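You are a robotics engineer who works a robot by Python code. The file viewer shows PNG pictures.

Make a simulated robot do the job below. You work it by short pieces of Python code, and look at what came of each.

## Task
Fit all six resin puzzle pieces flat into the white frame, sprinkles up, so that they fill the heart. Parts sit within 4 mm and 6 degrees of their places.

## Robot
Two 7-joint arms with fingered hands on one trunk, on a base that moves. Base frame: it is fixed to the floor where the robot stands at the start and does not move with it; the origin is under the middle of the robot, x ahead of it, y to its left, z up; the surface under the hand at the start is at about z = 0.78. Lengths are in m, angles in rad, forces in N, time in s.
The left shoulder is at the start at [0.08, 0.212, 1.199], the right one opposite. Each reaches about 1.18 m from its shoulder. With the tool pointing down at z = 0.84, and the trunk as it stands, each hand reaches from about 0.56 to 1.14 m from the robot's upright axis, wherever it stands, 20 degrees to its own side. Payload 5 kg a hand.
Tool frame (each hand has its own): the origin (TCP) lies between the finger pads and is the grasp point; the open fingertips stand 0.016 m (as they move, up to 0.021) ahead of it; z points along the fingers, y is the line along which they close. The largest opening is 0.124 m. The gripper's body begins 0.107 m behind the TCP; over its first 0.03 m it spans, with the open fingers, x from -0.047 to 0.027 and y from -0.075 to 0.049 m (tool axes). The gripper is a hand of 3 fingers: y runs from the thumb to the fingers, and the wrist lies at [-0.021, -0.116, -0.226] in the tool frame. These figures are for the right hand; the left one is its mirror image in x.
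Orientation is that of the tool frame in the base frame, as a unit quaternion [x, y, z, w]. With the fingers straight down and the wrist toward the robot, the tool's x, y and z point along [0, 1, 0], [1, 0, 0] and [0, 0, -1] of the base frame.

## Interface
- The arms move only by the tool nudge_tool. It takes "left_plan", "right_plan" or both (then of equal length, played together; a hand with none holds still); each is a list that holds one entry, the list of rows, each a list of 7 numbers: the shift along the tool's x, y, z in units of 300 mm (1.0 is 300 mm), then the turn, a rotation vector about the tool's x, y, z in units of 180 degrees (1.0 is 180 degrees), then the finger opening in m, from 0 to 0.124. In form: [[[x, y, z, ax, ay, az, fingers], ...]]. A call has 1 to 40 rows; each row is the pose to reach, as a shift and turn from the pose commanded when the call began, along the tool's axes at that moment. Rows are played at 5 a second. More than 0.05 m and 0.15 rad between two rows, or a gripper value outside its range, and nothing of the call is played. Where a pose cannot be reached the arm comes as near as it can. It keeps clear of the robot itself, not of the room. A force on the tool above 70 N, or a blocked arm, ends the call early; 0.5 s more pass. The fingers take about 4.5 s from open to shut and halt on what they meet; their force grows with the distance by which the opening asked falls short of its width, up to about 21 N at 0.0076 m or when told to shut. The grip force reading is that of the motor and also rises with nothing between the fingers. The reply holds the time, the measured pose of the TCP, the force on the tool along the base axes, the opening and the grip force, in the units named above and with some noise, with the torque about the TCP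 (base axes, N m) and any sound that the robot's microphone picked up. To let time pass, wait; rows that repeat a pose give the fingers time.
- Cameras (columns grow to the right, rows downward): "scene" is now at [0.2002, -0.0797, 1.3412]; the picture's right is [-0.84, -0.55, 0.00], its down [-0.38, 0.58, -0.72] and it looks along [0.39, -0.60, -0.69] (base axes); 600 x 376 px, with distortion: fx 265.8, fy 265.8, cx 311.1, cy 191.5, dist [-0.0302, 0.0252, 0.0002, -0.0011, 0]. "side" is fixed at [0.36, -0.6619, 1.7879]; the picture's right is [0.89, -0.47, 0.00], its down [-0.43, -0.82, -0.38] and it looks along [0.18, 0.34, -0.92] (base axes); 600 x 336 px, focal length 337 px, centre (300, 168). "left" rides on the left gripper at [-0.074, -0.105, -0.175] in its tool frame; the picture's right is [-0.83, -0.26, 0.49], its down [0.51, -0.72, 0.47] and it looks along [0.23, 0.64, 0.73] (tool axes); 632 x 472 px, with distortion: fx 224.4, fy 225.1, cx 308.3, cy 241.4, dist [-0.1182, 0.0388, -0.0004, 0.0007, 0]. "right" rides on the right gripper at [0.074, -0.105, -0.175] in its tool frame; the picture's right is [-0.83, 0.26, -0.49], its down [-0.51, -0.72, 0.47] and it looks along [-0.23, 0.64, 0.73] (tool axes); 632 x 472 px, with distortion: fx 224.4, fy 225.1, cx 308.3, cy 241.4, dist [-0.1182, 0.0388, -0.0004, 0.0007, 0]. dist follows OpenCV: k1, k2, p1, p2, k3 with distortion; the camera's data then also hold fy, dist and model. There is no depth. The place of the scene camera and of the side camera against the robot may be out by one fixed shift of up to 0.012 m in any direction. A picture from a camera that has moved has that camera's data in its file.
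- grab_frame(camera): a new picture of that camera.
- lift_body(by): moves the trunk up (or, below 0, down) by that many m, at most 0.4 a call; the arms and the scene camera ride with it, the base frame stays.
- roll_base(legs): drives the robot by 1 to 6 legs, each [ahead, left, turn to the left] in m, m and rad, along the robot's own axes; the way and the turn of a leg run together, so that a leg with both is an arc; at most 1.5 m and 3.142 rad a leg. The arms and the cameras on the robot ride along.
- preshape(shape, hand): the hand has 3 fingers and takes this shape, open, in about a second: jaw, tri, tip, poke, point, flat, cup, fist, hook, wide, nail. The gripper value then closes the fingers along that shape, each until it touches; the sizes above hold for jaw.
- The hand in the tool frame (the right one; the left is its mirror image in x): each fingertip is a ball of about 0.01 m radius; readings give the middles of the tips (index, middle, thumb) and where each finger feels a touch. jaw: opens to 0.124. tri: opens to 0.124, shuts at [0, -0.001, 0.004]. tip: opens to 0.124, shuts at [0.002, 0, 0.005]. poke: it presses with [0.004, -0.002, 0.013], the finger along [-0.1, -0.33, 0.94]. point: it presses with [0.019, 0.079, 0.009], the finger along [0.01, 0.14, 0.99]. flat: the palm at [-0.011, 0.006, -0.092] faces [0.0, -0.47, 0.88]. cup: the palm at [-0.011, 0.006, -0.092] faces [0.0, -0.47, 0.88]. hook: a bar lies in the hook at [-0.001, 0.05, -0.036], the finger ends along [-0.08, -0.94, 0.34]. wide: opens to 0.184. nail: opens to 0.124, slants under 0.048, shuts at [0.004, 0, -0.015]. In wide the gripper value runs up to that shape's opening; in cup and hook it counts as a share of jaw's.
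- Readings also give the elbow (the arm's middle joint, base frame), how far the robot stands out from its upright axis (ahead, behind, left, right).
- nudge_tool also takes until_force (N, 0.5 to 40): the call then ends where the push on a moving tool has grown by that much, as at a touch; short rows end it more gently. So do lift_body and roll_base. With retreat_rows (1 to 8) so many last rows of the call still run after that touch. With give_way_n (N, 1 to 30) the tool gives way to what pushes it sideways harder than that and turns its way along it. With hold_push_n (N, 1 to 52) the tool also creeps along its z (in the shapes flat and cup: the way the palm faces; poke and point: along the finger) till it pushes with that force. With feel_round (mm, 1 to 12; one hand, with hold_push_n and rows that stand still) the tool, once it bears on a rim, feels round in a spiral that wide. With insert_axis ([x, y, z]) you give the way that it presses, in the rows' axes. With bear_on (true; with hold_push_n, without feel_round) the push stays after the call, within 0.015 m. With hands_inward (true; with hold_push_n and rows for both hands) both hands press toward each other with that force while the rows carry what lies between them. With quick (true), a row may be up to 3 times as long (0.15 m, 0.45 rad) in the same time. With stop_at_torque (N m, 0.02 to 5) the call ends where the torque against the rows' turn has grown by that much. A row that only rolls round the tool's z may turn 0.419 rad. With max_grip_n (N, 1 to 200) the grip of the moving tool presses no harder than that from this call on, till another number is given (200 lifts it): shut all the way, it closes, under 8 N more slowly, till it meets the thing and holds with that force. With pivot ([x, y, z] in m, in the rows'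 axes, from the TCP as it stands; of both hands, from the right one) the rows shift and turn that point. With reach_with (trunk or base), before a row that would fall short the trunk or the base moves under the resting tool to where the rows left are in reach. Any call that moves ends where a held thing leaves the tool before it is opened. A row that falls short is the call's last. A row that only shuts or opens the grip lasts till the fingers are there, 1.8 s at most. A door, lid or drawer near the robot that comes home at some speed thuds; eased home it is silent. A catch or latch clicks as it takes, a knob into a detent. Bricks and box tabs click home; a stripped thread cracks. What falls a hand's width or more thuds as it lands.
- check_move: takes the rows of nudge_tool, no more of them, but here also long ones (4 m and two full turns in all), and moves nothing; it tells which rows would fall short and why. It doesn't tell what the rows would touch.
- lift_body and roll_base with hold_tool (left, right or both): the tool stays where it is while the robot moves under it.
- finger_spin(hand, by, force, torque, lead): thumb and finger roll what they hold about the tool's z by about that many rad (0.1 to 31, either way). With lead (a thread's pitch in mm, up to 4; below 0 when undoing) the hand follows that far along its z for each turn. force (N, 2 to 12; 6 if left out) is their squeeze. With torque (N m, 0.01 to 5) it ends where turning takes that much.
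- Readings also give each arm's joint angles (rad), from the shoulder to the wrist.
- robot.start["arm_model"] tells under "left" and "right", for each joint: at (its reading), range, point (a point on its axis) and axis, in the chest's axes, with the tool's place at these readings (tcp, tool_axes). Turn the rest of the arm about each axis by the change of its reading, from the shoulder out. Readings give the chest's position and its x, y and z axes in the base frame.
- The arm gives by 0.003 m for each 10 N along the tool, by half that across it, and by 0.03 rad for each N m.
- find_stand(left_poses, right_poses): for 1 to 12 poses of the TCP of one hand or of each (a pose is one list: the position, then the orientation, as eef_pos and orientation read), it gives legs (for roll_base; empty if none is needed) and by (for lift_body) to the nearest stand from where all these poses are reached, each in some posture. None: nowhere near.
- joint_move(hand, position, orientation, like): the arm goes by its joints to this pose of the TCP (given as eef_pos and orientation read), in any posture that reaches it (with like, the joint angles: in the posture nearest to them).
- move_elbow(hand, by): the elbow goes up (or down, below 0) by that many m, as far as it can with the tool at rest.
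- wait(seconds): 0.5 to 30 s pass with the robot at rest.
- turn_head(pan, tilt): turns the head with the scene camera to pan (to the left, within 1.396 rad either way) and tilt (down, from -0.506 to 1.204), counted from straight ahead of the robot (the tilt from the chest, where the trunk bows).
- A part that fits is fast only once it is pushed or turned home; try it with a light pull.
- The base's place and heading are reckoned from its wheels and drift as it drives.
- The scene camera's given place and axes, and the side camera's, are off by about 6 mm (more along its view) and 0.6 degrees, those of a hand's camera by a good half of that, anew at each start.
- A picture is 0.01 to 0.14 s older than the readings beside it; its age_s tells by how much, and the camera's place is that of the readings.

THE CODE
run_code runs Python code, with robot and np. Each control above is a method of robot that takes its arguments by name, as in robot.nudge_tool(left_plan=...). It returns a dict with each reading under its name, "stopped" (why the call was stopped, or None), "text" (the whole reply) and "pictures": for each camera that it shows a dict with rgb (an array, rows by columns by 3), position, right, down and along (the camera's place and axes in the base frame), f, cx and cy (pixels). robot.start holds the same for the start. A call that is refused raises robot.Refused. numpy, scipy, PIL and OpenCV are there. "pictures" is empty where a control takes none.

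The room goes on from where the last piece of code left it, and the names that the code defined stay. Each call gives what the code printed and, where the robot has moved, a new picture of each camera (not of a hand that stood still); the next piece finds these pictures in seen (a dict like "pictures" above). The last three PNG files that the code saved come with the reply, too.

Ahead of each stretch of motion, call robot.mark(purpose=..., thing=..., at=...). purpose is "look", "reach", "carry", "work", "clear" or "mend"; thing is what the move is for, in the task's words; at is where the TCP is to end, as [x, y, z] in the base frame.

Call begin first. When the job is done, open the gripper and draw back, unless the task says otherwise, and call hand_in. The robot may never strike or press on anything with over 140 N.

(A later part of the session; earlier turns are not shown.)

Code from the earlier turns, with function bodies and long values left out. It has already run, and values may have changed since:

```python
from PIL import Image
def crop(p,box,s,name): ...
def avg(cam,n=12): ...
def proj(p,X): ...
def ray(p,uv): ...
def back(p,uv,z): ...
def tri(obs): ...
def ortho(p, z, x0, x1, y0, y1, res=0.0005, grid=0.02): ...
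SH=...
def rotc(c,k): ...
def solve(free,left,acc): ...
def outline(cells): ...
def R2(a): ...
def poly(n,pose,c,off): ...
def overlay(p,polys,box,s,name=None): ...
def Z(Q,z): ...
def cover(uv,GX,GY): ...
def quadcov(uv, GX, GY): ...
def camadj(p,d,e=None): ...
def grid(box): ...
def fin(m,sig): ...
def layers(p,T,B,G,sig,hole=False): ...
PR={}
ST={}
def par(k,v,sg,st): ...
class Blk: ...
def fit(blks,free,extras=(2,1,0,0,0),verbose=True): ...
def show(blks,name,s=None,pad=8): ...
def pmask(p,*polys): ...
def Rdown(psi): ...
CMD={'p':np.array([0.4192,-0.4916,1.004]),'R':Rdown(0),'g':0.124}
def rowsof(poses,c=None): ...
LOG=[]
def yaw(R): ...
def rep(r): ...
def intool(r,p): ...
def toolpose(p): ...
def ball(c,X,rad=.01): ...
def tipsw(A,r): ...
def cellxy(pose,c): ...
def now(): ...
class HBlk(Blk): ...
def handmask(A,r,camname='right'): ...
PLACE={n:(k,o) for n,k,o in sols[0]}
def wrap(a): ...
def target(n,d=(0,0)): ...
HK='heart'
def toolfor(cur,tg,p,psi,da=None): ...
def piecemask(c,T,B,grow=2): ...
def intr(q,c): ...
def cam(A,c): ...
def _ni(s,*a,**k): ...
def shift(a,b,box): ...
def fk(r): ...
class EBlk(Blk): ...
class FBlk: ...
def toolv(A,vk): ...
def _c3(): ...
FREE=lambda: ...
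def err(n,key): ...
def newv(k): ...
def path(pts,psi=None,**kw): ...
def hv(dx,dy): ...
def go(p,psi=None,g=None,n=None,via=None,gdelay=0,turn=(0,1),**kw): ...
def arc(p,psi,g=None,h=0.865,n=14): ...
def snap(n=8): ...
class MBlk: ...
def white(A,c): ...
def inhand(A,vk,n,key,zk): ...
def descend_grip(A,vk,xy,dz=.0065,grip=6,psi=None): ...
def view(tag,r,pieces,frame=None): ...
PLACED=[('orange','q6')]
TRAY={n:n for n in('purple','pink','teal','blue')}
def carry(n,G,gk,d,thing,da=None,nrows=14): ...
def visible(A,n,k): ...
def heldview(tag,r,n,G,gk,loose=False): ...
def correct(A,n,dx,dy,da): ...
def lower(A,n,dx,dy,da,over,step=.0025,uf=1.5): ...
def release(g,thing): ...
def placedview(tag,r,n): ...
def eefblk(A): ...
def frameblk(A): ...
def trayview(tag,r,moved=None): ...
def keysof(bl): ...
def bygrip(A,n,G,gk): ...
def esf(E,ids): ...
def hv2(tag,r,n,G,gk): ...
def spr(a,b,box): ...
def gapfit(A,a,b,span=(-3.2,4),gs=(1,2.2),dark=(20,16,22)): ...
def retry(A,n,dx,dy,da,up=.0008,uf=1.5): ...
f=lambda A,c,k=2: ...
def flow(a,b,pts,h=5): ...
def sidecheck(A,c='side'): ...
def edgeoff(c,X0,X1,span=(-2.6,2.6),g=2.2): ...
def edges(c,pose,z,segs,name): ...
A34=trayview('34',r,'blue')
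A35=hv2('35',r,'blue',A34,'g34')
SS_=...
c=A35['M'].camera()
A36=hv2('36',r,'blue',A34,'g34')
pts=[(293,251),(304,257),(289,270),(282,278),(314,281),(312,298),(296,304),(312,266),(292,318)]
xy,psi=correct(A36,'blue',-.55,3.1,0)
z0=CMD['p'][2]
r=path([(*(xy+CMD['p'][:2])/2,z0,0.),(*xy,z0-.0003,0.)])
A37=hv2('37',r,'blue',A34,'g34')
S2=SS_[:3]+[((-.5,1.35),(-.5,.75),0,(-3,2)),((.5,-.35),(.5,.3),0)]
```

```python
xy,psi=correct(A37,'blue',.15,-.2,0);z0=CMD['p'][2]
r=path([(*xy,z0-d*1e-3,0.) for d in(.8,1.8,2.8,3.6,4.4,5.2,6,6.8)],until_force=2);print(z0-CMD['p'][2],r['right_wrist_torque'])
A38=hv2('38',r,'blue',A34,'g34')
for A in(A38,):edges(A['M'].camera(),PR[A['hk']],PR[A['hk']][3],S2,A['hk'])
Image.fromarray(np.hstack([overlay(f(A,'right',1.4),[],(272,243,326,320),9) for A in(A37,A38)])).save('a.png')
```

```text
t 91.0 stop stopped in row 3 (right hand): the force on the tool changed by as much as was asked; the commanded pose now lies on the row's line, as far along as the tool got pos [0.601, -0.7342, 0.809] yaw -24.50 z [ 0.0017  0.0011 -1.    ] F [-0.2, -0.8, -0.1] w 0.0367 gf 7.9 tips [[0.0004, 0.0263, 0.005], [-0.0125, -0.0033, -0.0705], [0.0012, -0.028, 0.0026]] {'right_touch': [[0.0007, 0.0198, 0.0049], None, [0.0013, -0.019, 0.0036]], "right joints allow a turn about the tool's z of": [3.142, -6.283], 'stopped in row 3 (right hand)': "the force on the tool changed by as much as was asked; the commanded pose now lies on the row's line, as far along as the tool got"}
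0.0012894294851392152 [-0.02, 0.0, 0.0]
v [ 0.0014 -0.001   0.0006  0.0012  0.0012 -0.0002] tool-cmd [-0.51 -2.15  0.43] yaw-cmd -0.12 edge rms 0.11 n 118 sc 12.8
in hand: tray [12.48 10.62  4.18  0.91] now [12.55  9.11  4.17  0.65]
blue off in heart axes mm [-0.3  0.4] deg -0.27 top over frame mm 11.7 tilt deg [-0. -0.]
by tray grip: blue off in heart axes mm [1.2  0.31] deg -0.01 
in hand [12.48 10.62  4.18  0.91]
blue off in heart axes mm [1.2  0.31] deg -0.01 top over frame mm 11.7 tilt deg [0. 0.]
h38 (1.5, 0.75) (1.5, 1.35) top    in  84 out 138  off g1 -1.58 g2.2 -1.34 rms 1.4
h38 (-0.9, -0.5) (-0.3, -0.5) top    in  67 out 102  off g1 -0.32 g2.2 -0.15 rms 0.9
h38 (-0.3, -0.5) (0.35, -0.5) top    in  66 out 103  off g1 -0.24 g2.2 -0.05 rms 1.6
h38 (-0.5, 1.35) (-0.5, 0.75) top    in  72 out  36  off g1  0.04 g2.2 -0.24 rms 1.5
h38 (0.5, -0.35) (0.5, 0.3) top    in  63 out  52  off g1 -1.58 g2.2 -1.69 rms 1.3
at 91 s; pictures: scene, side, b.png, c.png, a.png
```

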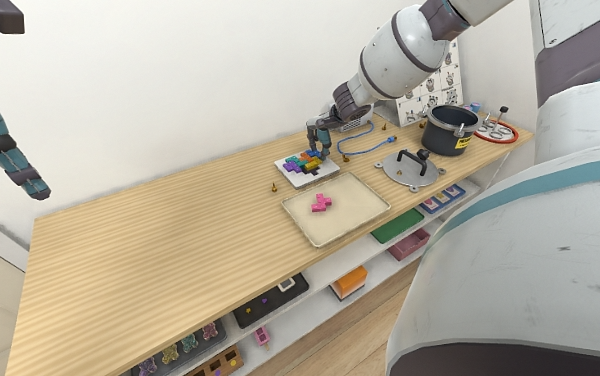

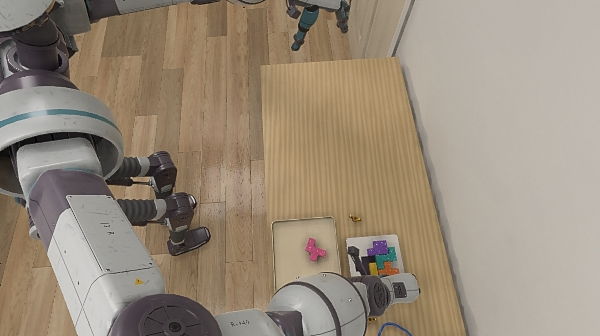

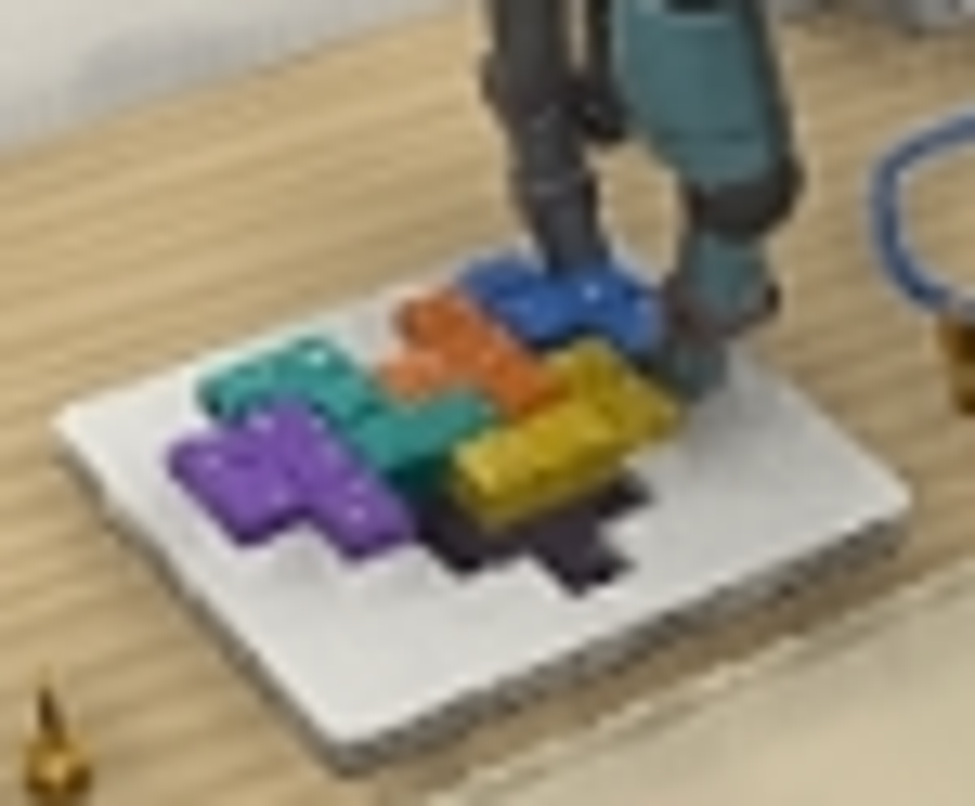

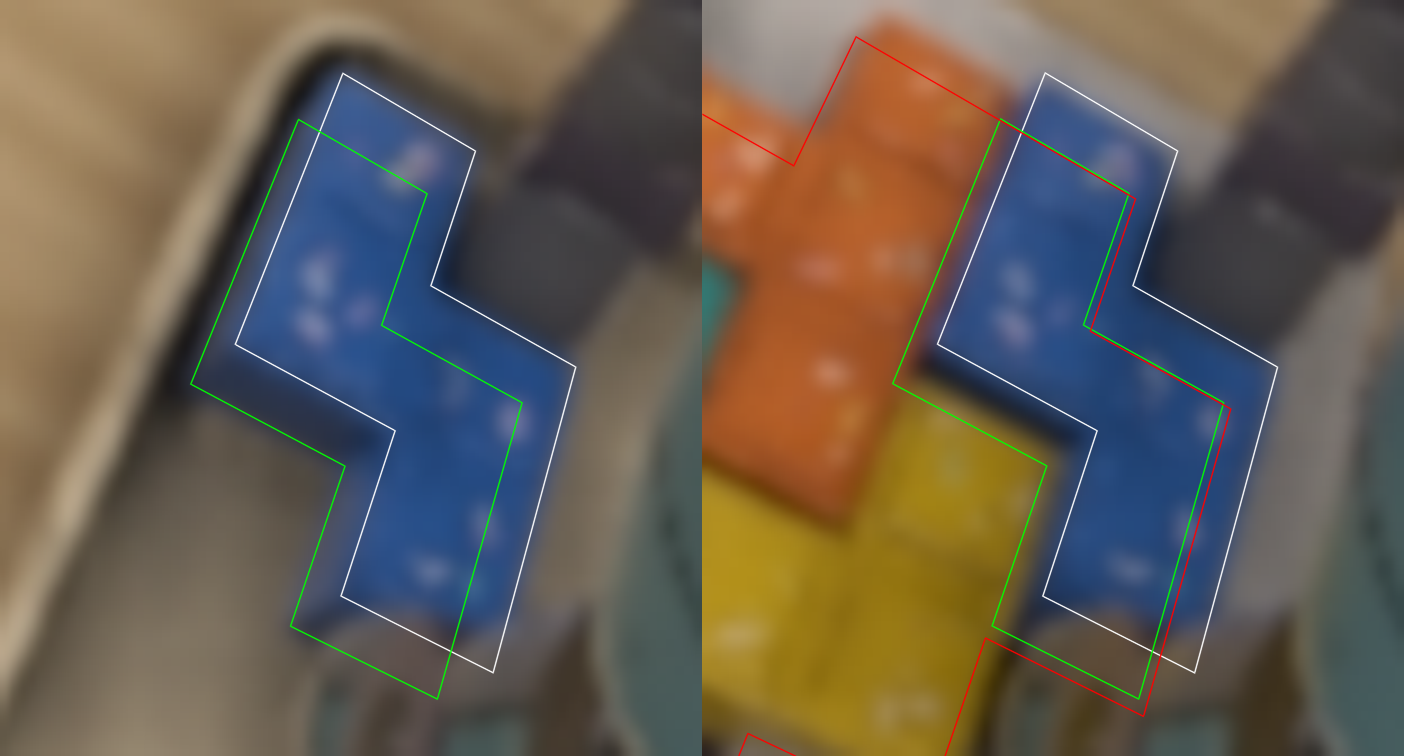

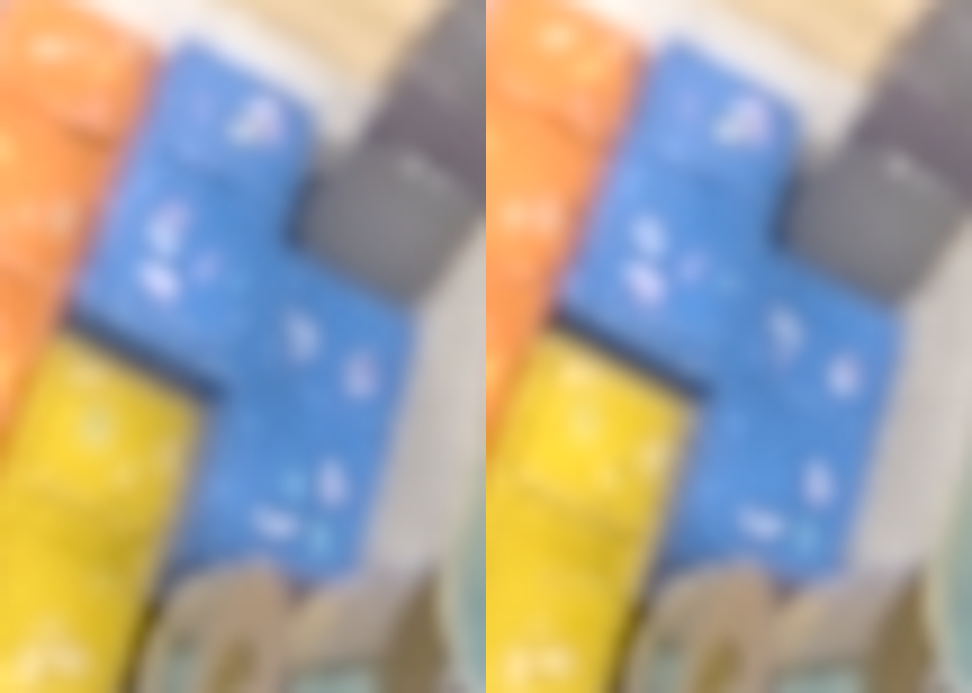

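```python
xy,psi=correct(A38,'blue',-.9,.1,0);z0=CMD['p'][2]
r=path([(*xy,z0-d*1e-3,0.) for d in(-.4,0,.7,1.4,2.1,2.8,3.5,4.2,5)],until_force=2.2);print(z0-CMD['p'][2],r['right_wrist_torque'])
A39=hv2('39',r,'blue',A34,'g34')
for A in(A39,):edges(A['M'].camera(),PR[A['hk']],PR[A['hk']][3],S2,A['hk'])
Image.fromarray(np.hstack([overlay(f(A,'right',1.4),[],(272,243,326,320),9) for A in(A38,A39)])).save('a.png')
```

```text
t 92.5 stop stopped in row 5 (right hand): the force on the tool changed by as much as was asked; the commanded pose now lies on the row's line, as far along as the tool got pos [0.6, -0.7328, 0.8098] yaw -24.50 z [ 0.0044  0.0005 -1.    ] F [-0.3, -0.5, 0.8] w 0.0367 gf 8.0 tips [[0.0004, 0.0263, 0.005], [-0.0125, -0.0033, -0.0705], [0.0012, -0.028, 0.0026]] {'right_touch': [[0.001, 0.0205, 0.0057], None, [0.0009, -0.0192, 0.0041]], "right joints allow a turn about the tool's z of": [3.142, -6.283], 'stopped in row 5 (right hand)': "the force on the tool changed by as much as was asked; the commanded pose now lies on the row's line, as far along as the tool got"}
0.000914654870967091 [-0.02, -0.03, 0.01]
v [ 0.     -0.0008  0.0013  0.0006  0.0015 -0.0012] tool-cmd [-0.34 -1.89  1.16] yaw-cmd -0.13 edge rms 0.11 n 116 sc 11.8
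in hand: tray [12.48 10.62  4.18  0.91] now [12.31  9.26  4.18  0.85]
blue off in heart axes mm [-1.02  0.58] deg -0.08 top over frame mm 11.5 tilt deg [-0. -0.]
by tray grip: blue off in heart axes mm [0.34 0.72] deg -0.02 
in hand [12.48 10.62  4.18  0.91]
blue off in heart axes mm [0.34 0.72] deg -0.02 top over frame mm 11.5 tilt deg [0. 0.]
h39 (1.5, 0.75) (1.5, 1.35) top    in  83 out 135  off g1 -1.53 g2.2 -1.29 rms 1.2
h39 (-0.9, -0.5) (-0.3, -0.5) top    in  68 out 101  off g1 -0.36 g2.2 -0.20 rms 1.0
h39 (-0.3, -0.5) (0.35, -0.5) top    in  65 out 101  off g1 -0.40 g2.2 -0.22 rms 1.2
h39 (-0.5, 1.35) (-0.5, 0.75) top    in  71 out  41  off g1 -0.40 g2.2 -0.64 rms 2.0
h39 (0.5, -0.35) (0.5, 0.3) top    in  62 out  51  off g1 -1.54 g2.2 -1.65 rms 1.2
at 93 s; pictures: scene, side, b.png, c.png, a.png
```

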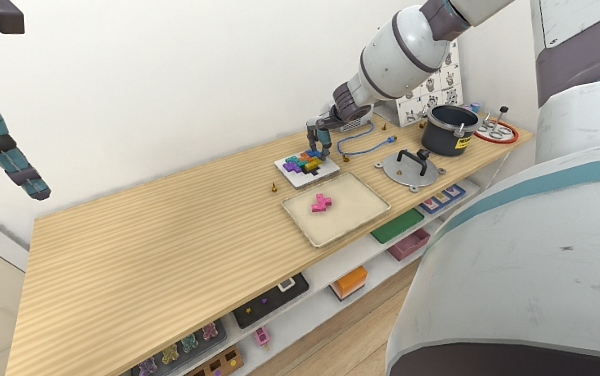

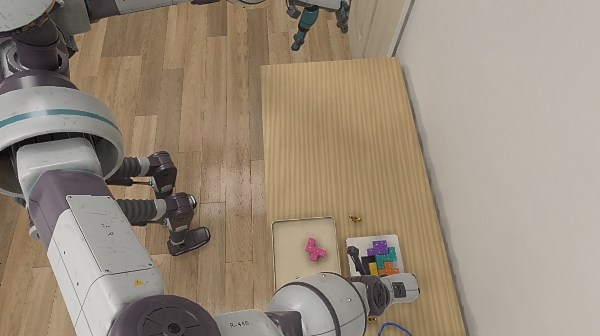

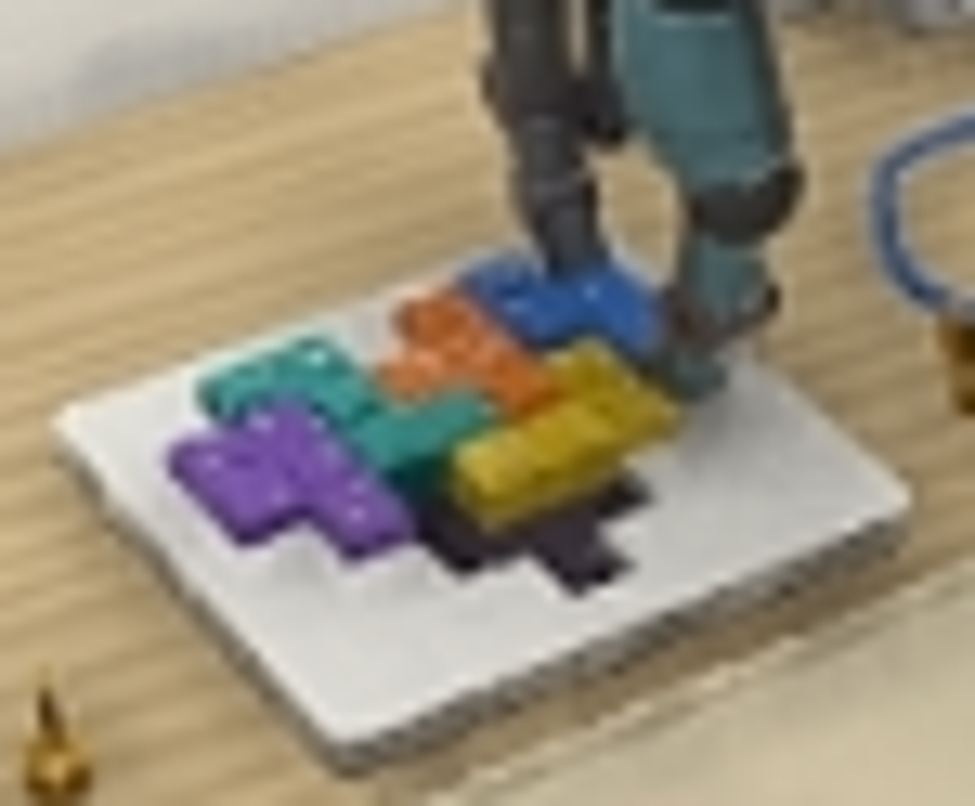

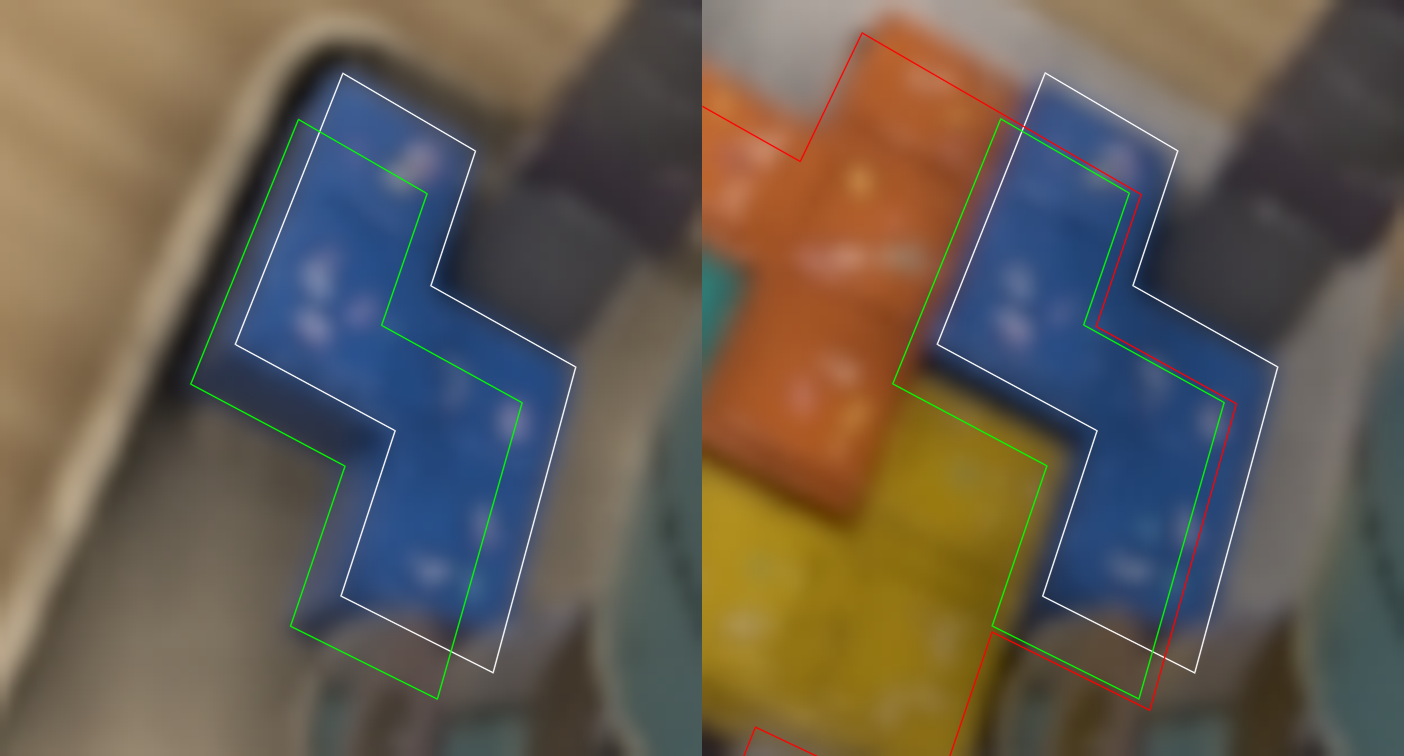

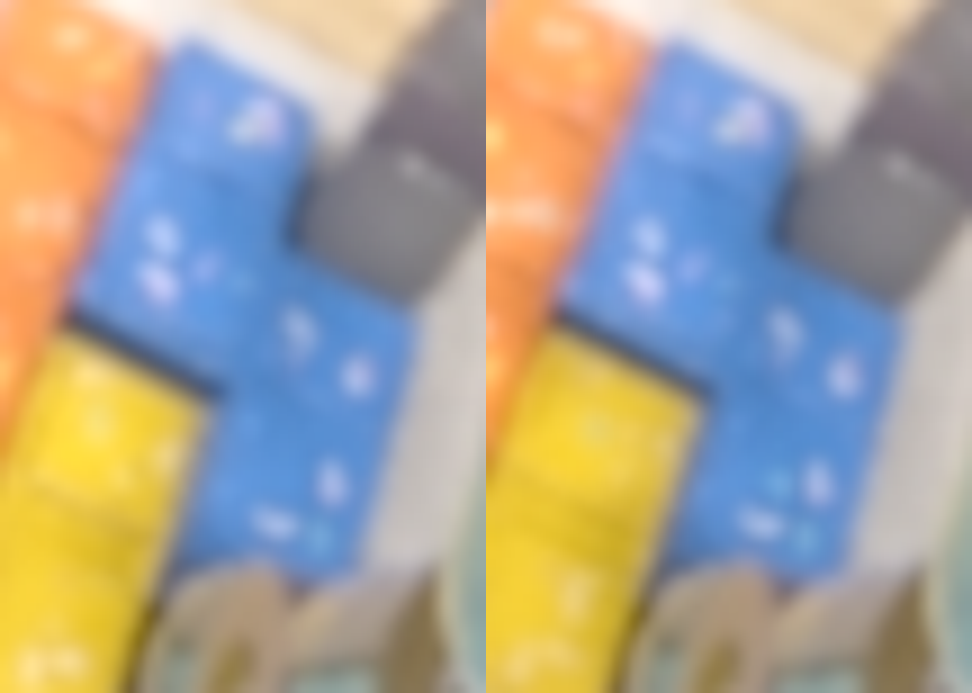

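```python
p=CMD['p'].copy();robot.mark(purpose='clear',thing='blue S puzzle piece',at=[float(p[0]),float(p[1]),0.83])
q=p[:2]+hv(.25,-.2)
r=path([(*q,p[2]+.0001,0.),(*q,p[2]+.0001,0.046)])
A40=placedview('40',r,'blue')
Image.fromarray(np.hstack([overlay(f(A,'right',1.3),[],(255,235,335,335),9) for A in(A39,A40)])).save('c.png')
```

```text
t 93.8 stop None pos [0.6001, -0.7327, 0.8098] yaw -24.50 z [ 0.0017  0.0011 -1.    ] F [0.1, 0.8, 0.3] w 0.0438 gf 0.1 tips [[0.0002, 0.0323, 0.0051], [-0.0125, -0.0033, -0.0705], [0.0007, -0.0323, 0.0034]] {'right_touch': [[0.0042, 0.0357, 0.0163], None, None], "right joints allow a turn about the tool's z of": [3.142, -6.283]}
v [-0.0002 -0.0011  0.0013  0.0016  0.0006 -0.0015] tool-cmd [-0.55 -1.68  1.04] edge rms 0.13 n 119 sc 16.1
blue off in heart axes mm [ 0.59 -1.42] deg -0.51
at 94 s; pictures: scene, right, side, a.png, b.png, c.png
```

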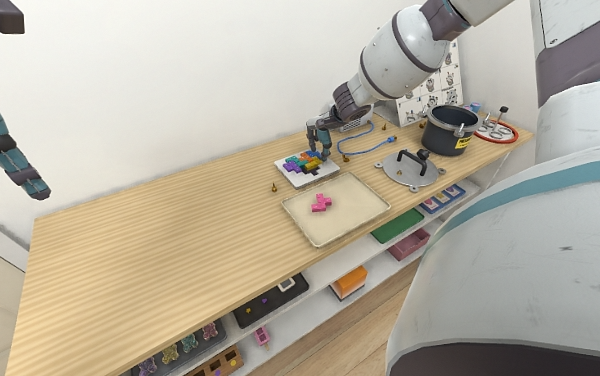

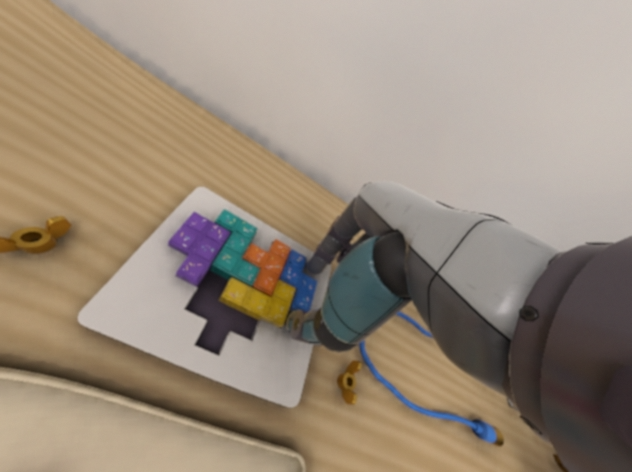

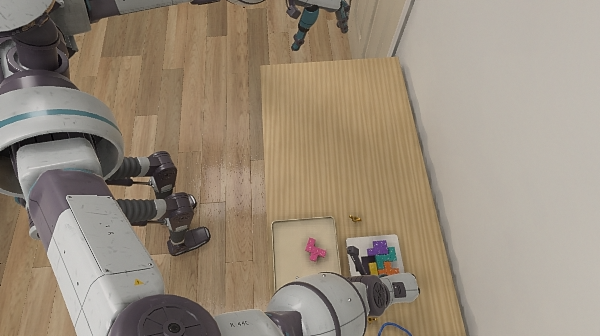

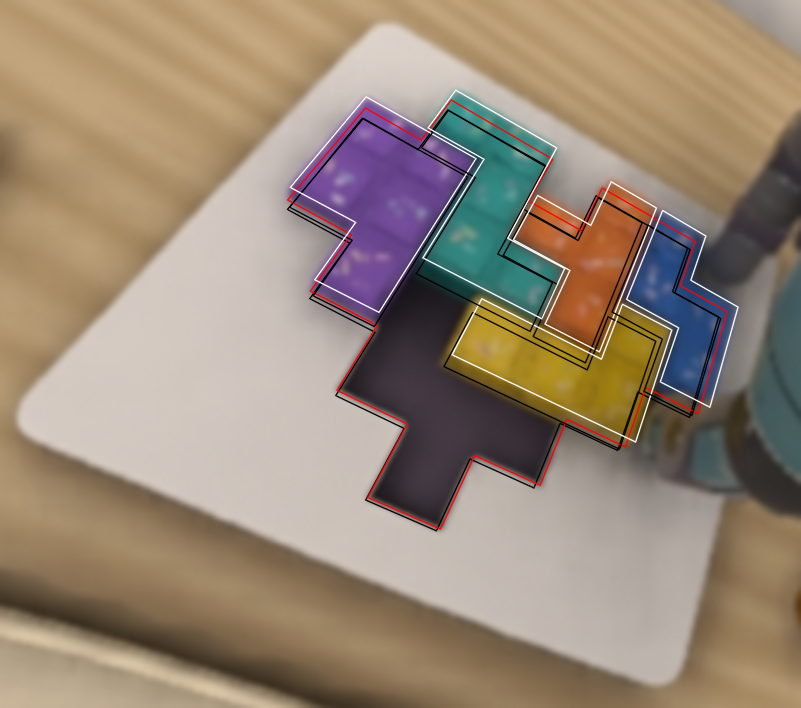

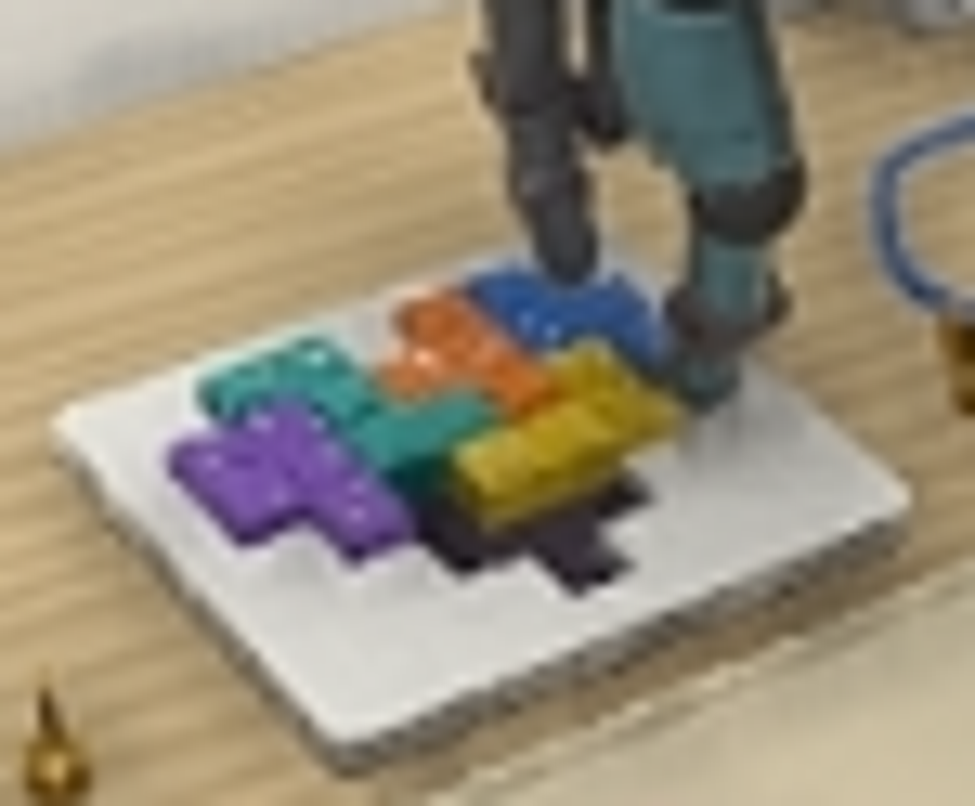

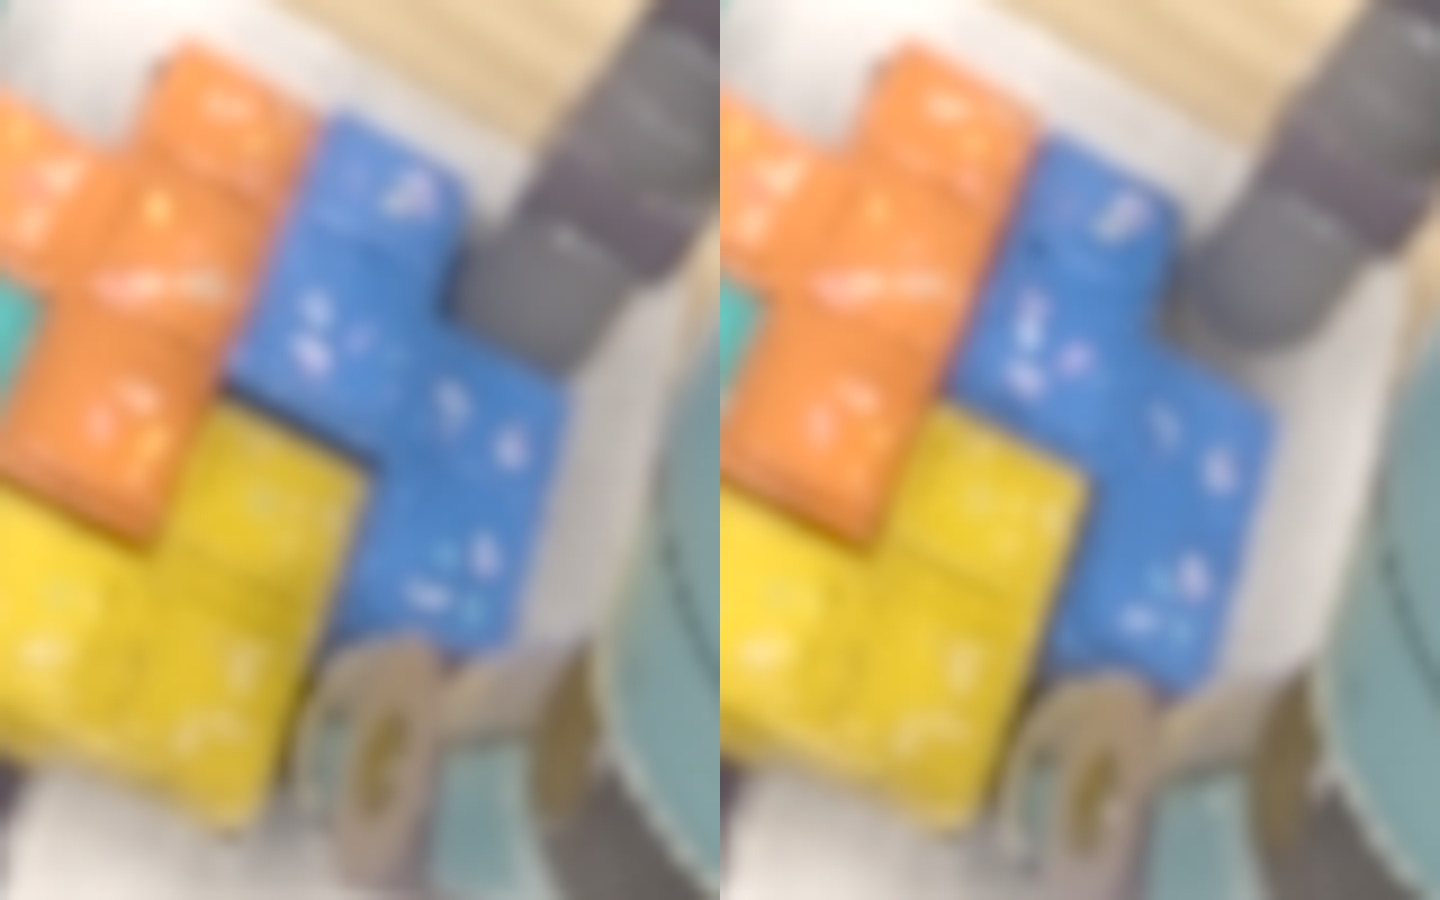

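```python
xy=cellxy(PR['pink'],(0.0,-0.15));psi=PR['pink'][2]+np.pi
robot.mark(purpose='reach',thing='pink F puzzle piece',at=[*map(float,xy),0.804])
r=arc([*xy,0.820],psi,0.070);print(r['right_joint angles'],r['right_elbow'])
A41=trayview('41',r)
crop(A41['scene'],(270,130,345,192),13,'b.png');crop(A41['side'],(340,228,416,308),12,'c.png')
```

```text
t 100.0 stop None pos [0.4718, -0.5529, 0.8218] yaw 131.33 z [-0.0056 -0.0021 -1.    ] F [0.0, -0.2, 0.8] w 0.0683 gf 0.1 tips [[-0.0001, 0.0456, 0.0054], [-0.0122, -0.0041, -0.0572], [-0.0011, -0.0462, 0.0028]] {"right joints allow a turn about the tool's z of": [4.712, -5.934]}
[-0.209, 2.3, -0.248, 1.717, -0.309, 1.112, 0.415] [0.3128, -0.5739, 1.4089]
['pink'] [22.3, 1.1] v [-0.0012 -0.0006  0.0001 -0.0005  0.0013  0.0003] tool-cmd [-1.07 -1.49  1.62]
at 100 s; pictures: scene, right, side, a.png, b.png, c.png
```

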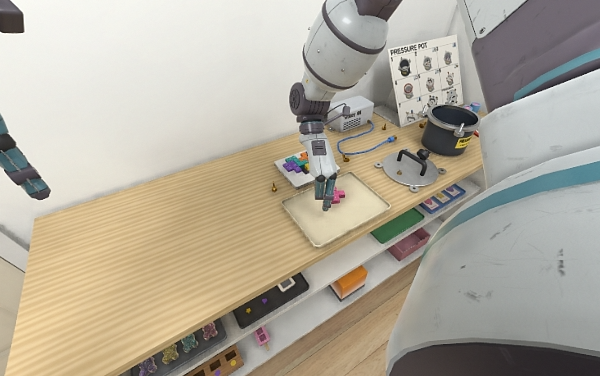

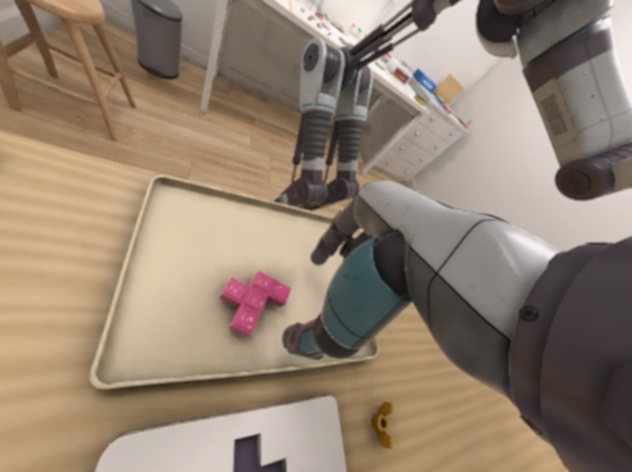

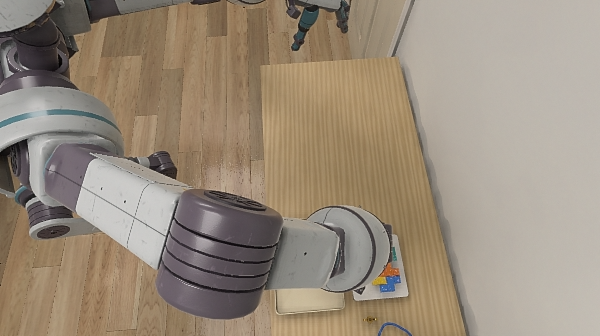

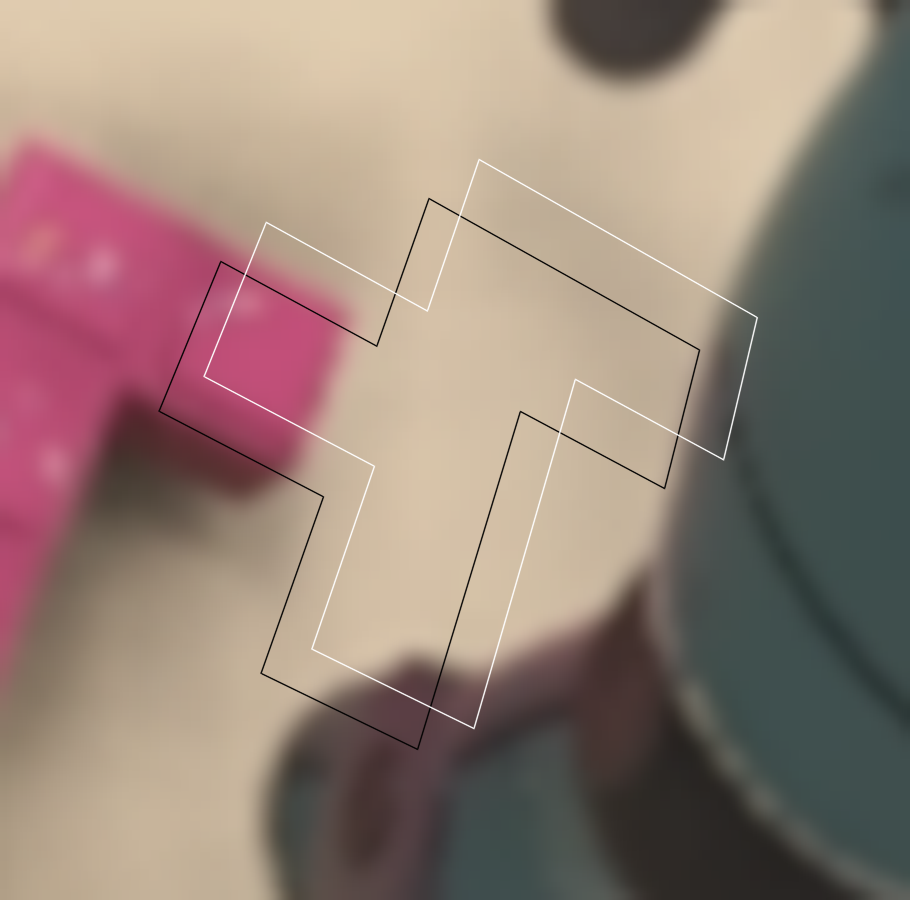

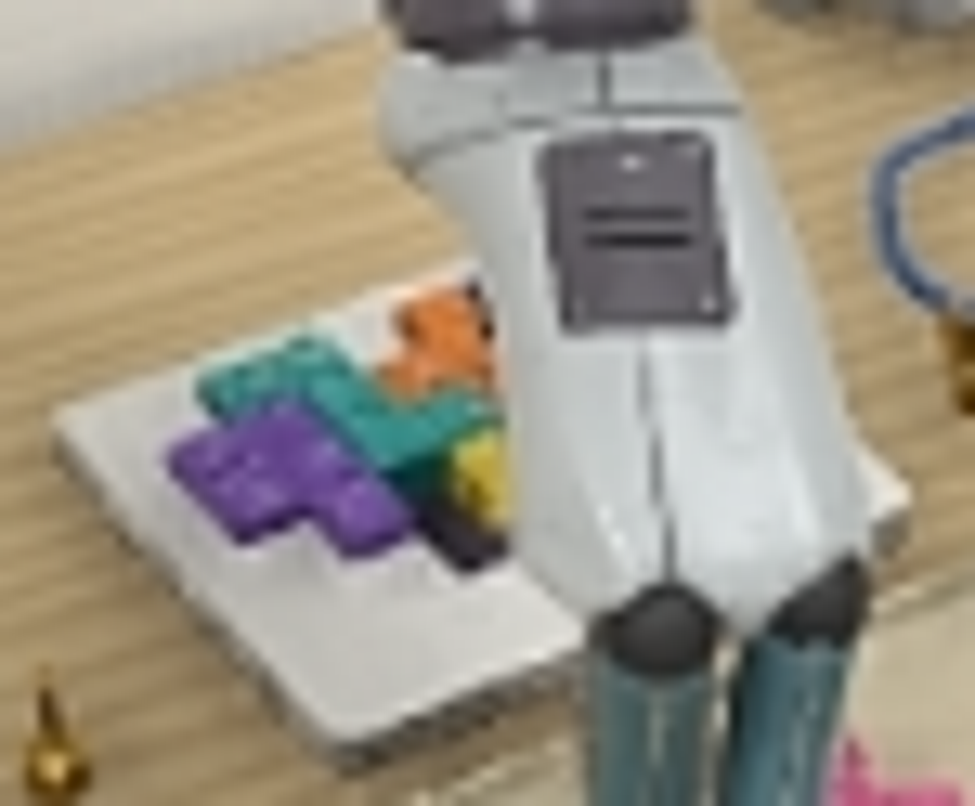

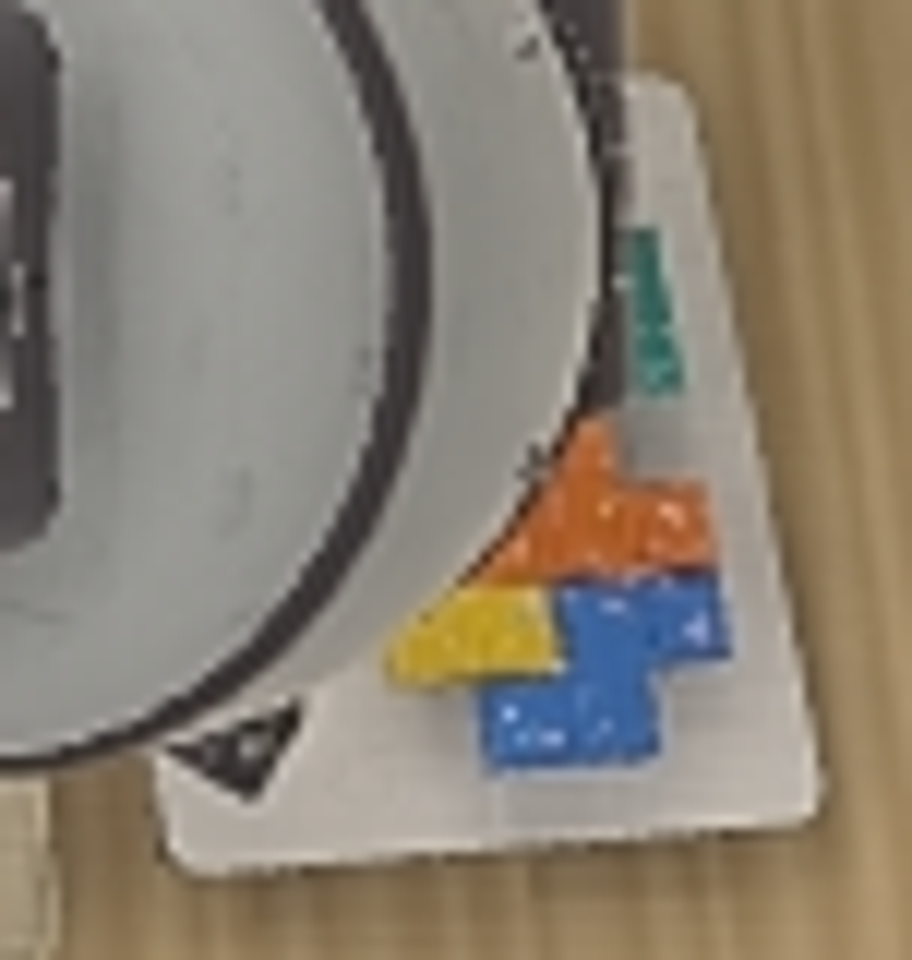

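```python
S=snap()
from PIL import Image
Image.fromarray(S['right']['rgb']).resize((1264,944),Image.LANCZOS).save('a.png')
crop(S['scene'],(255,120,405,240),7,'b.png');crop(S['side'],(280,150,430,310),6,'c.png')
```

```text
at 100 s; pictures: a.png, b.png, c.png
```

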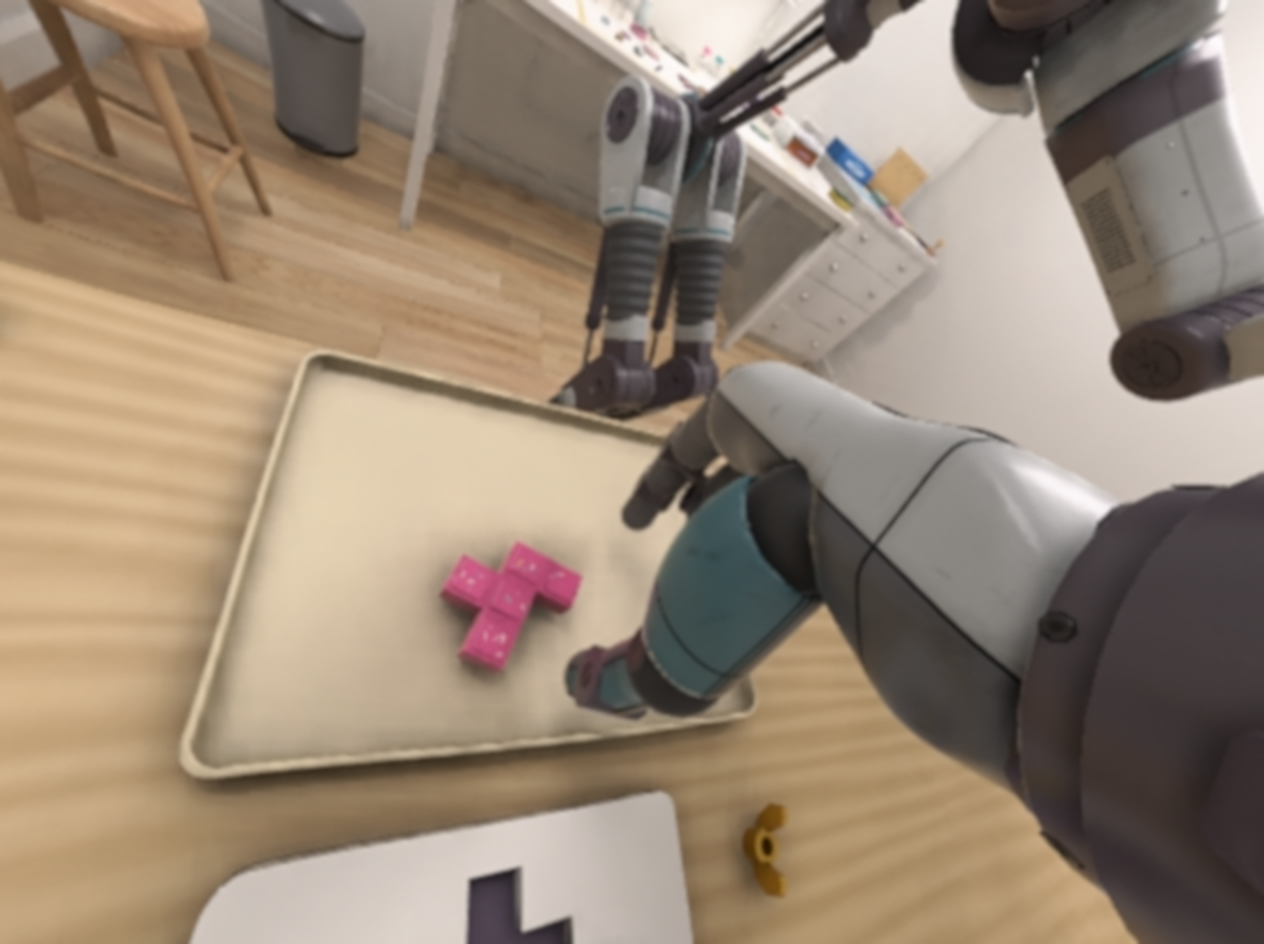

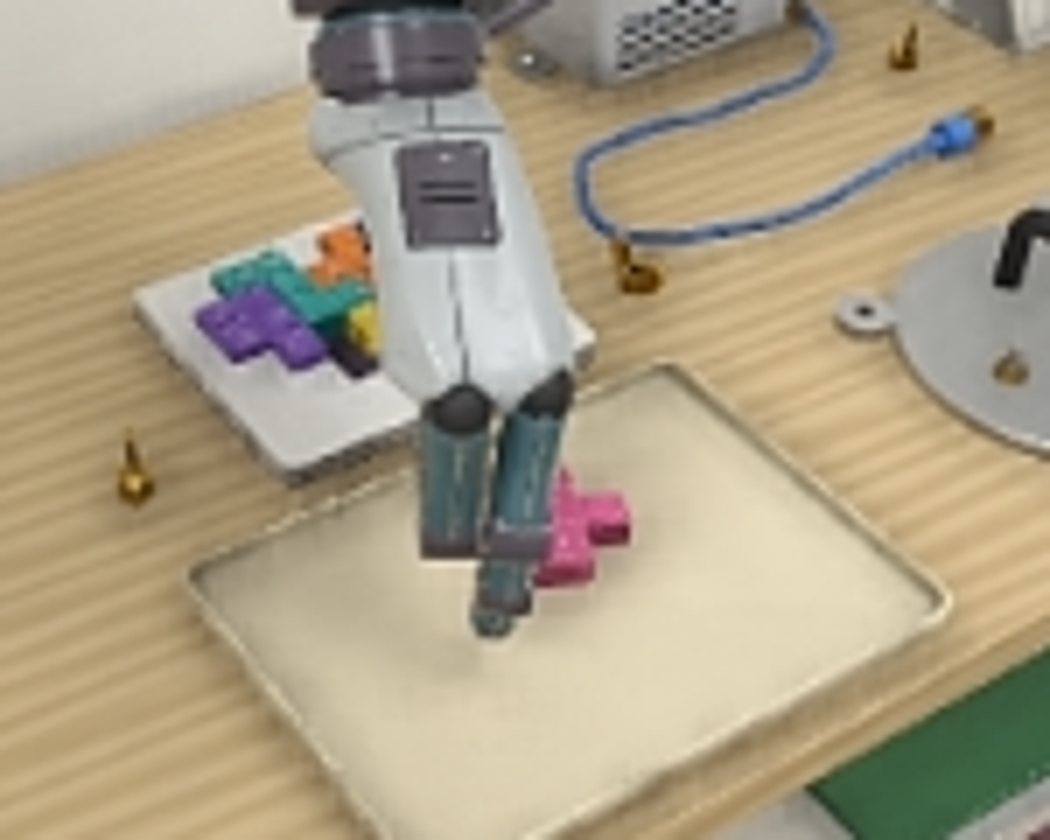

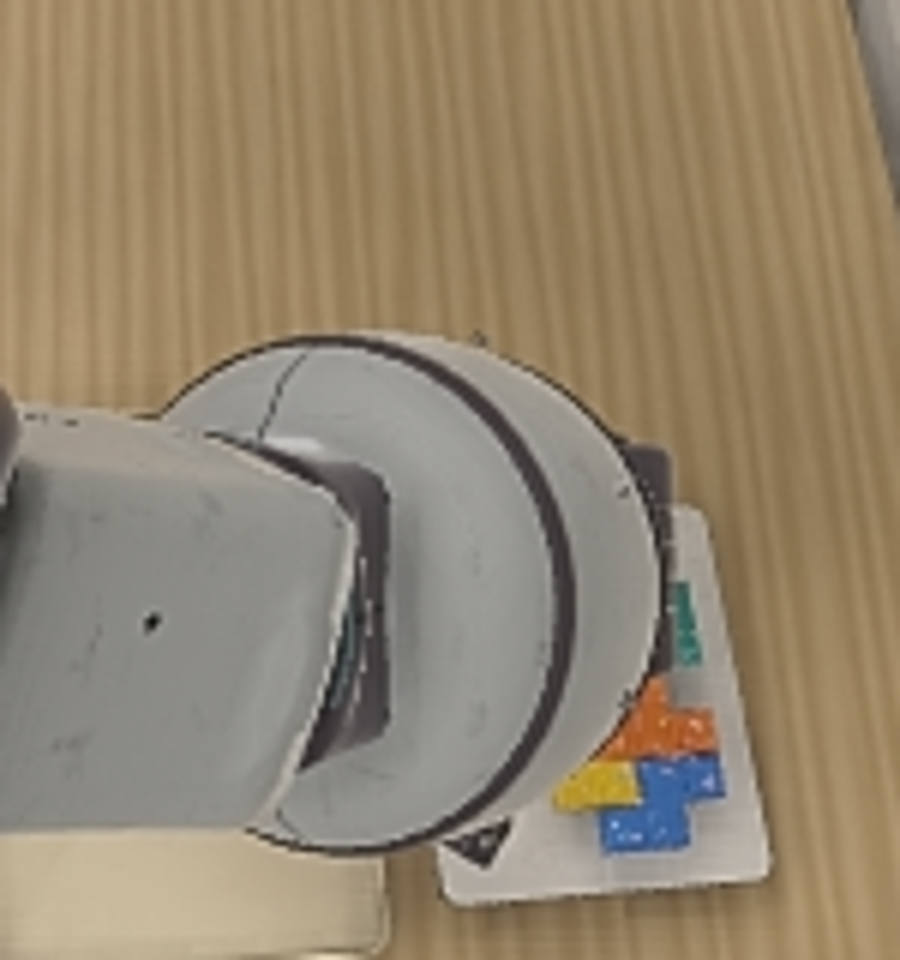

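```python
print(SH['pink'],PLACE['pink'])
PR['v41']=np.zeros(6)
c=cam(A41,'right');X=back(c,[(256,297),(235,290),(244,320),(281,292)],PR['zp'][0]);print(np.round(X,4))
par('pk',[X[0][0],X[0][1],PR['pink'][2]],[.01,.01,.3],ST['orange']);TRAY['pink']='pk'
print([np.round(cellxy(PR['pk'],q),4) for q in SH['pink']])
A42=trayview('42',A41['r'],moved='pink')
```

```text
[(0, 0), (1, 0), (0, -1), (-1, 0), (-1, 1)] (3, (1, 0))
[[ 0.4571 -0.5952  0.7988]
 [ 0.4441 -0.6113  0.7988]
 [ 0.4722 -0.6141  0.7988]
 [ 0.4617 -0.5686  0.7988]]
[array([ 0.4571, -0.5952]), array([ 0.4704, -0.6102]), array([ 0.4422, -0.6084]), array([ 0.4439, -0.5802]), array([ 0.4589, -0.567 ])]
['pink'] [6.2, 1.1] v [-0.0013 -0.0005 -0.     -0.0005  0.0014  0.0004] tool-cmd [-1.15 -1.39  1.49]
[ 0.4576 -0.5982 -0.8462] in hand [  41.3   -20.44   22.82 -179.84]
at 100 s; pictures: a.png
```

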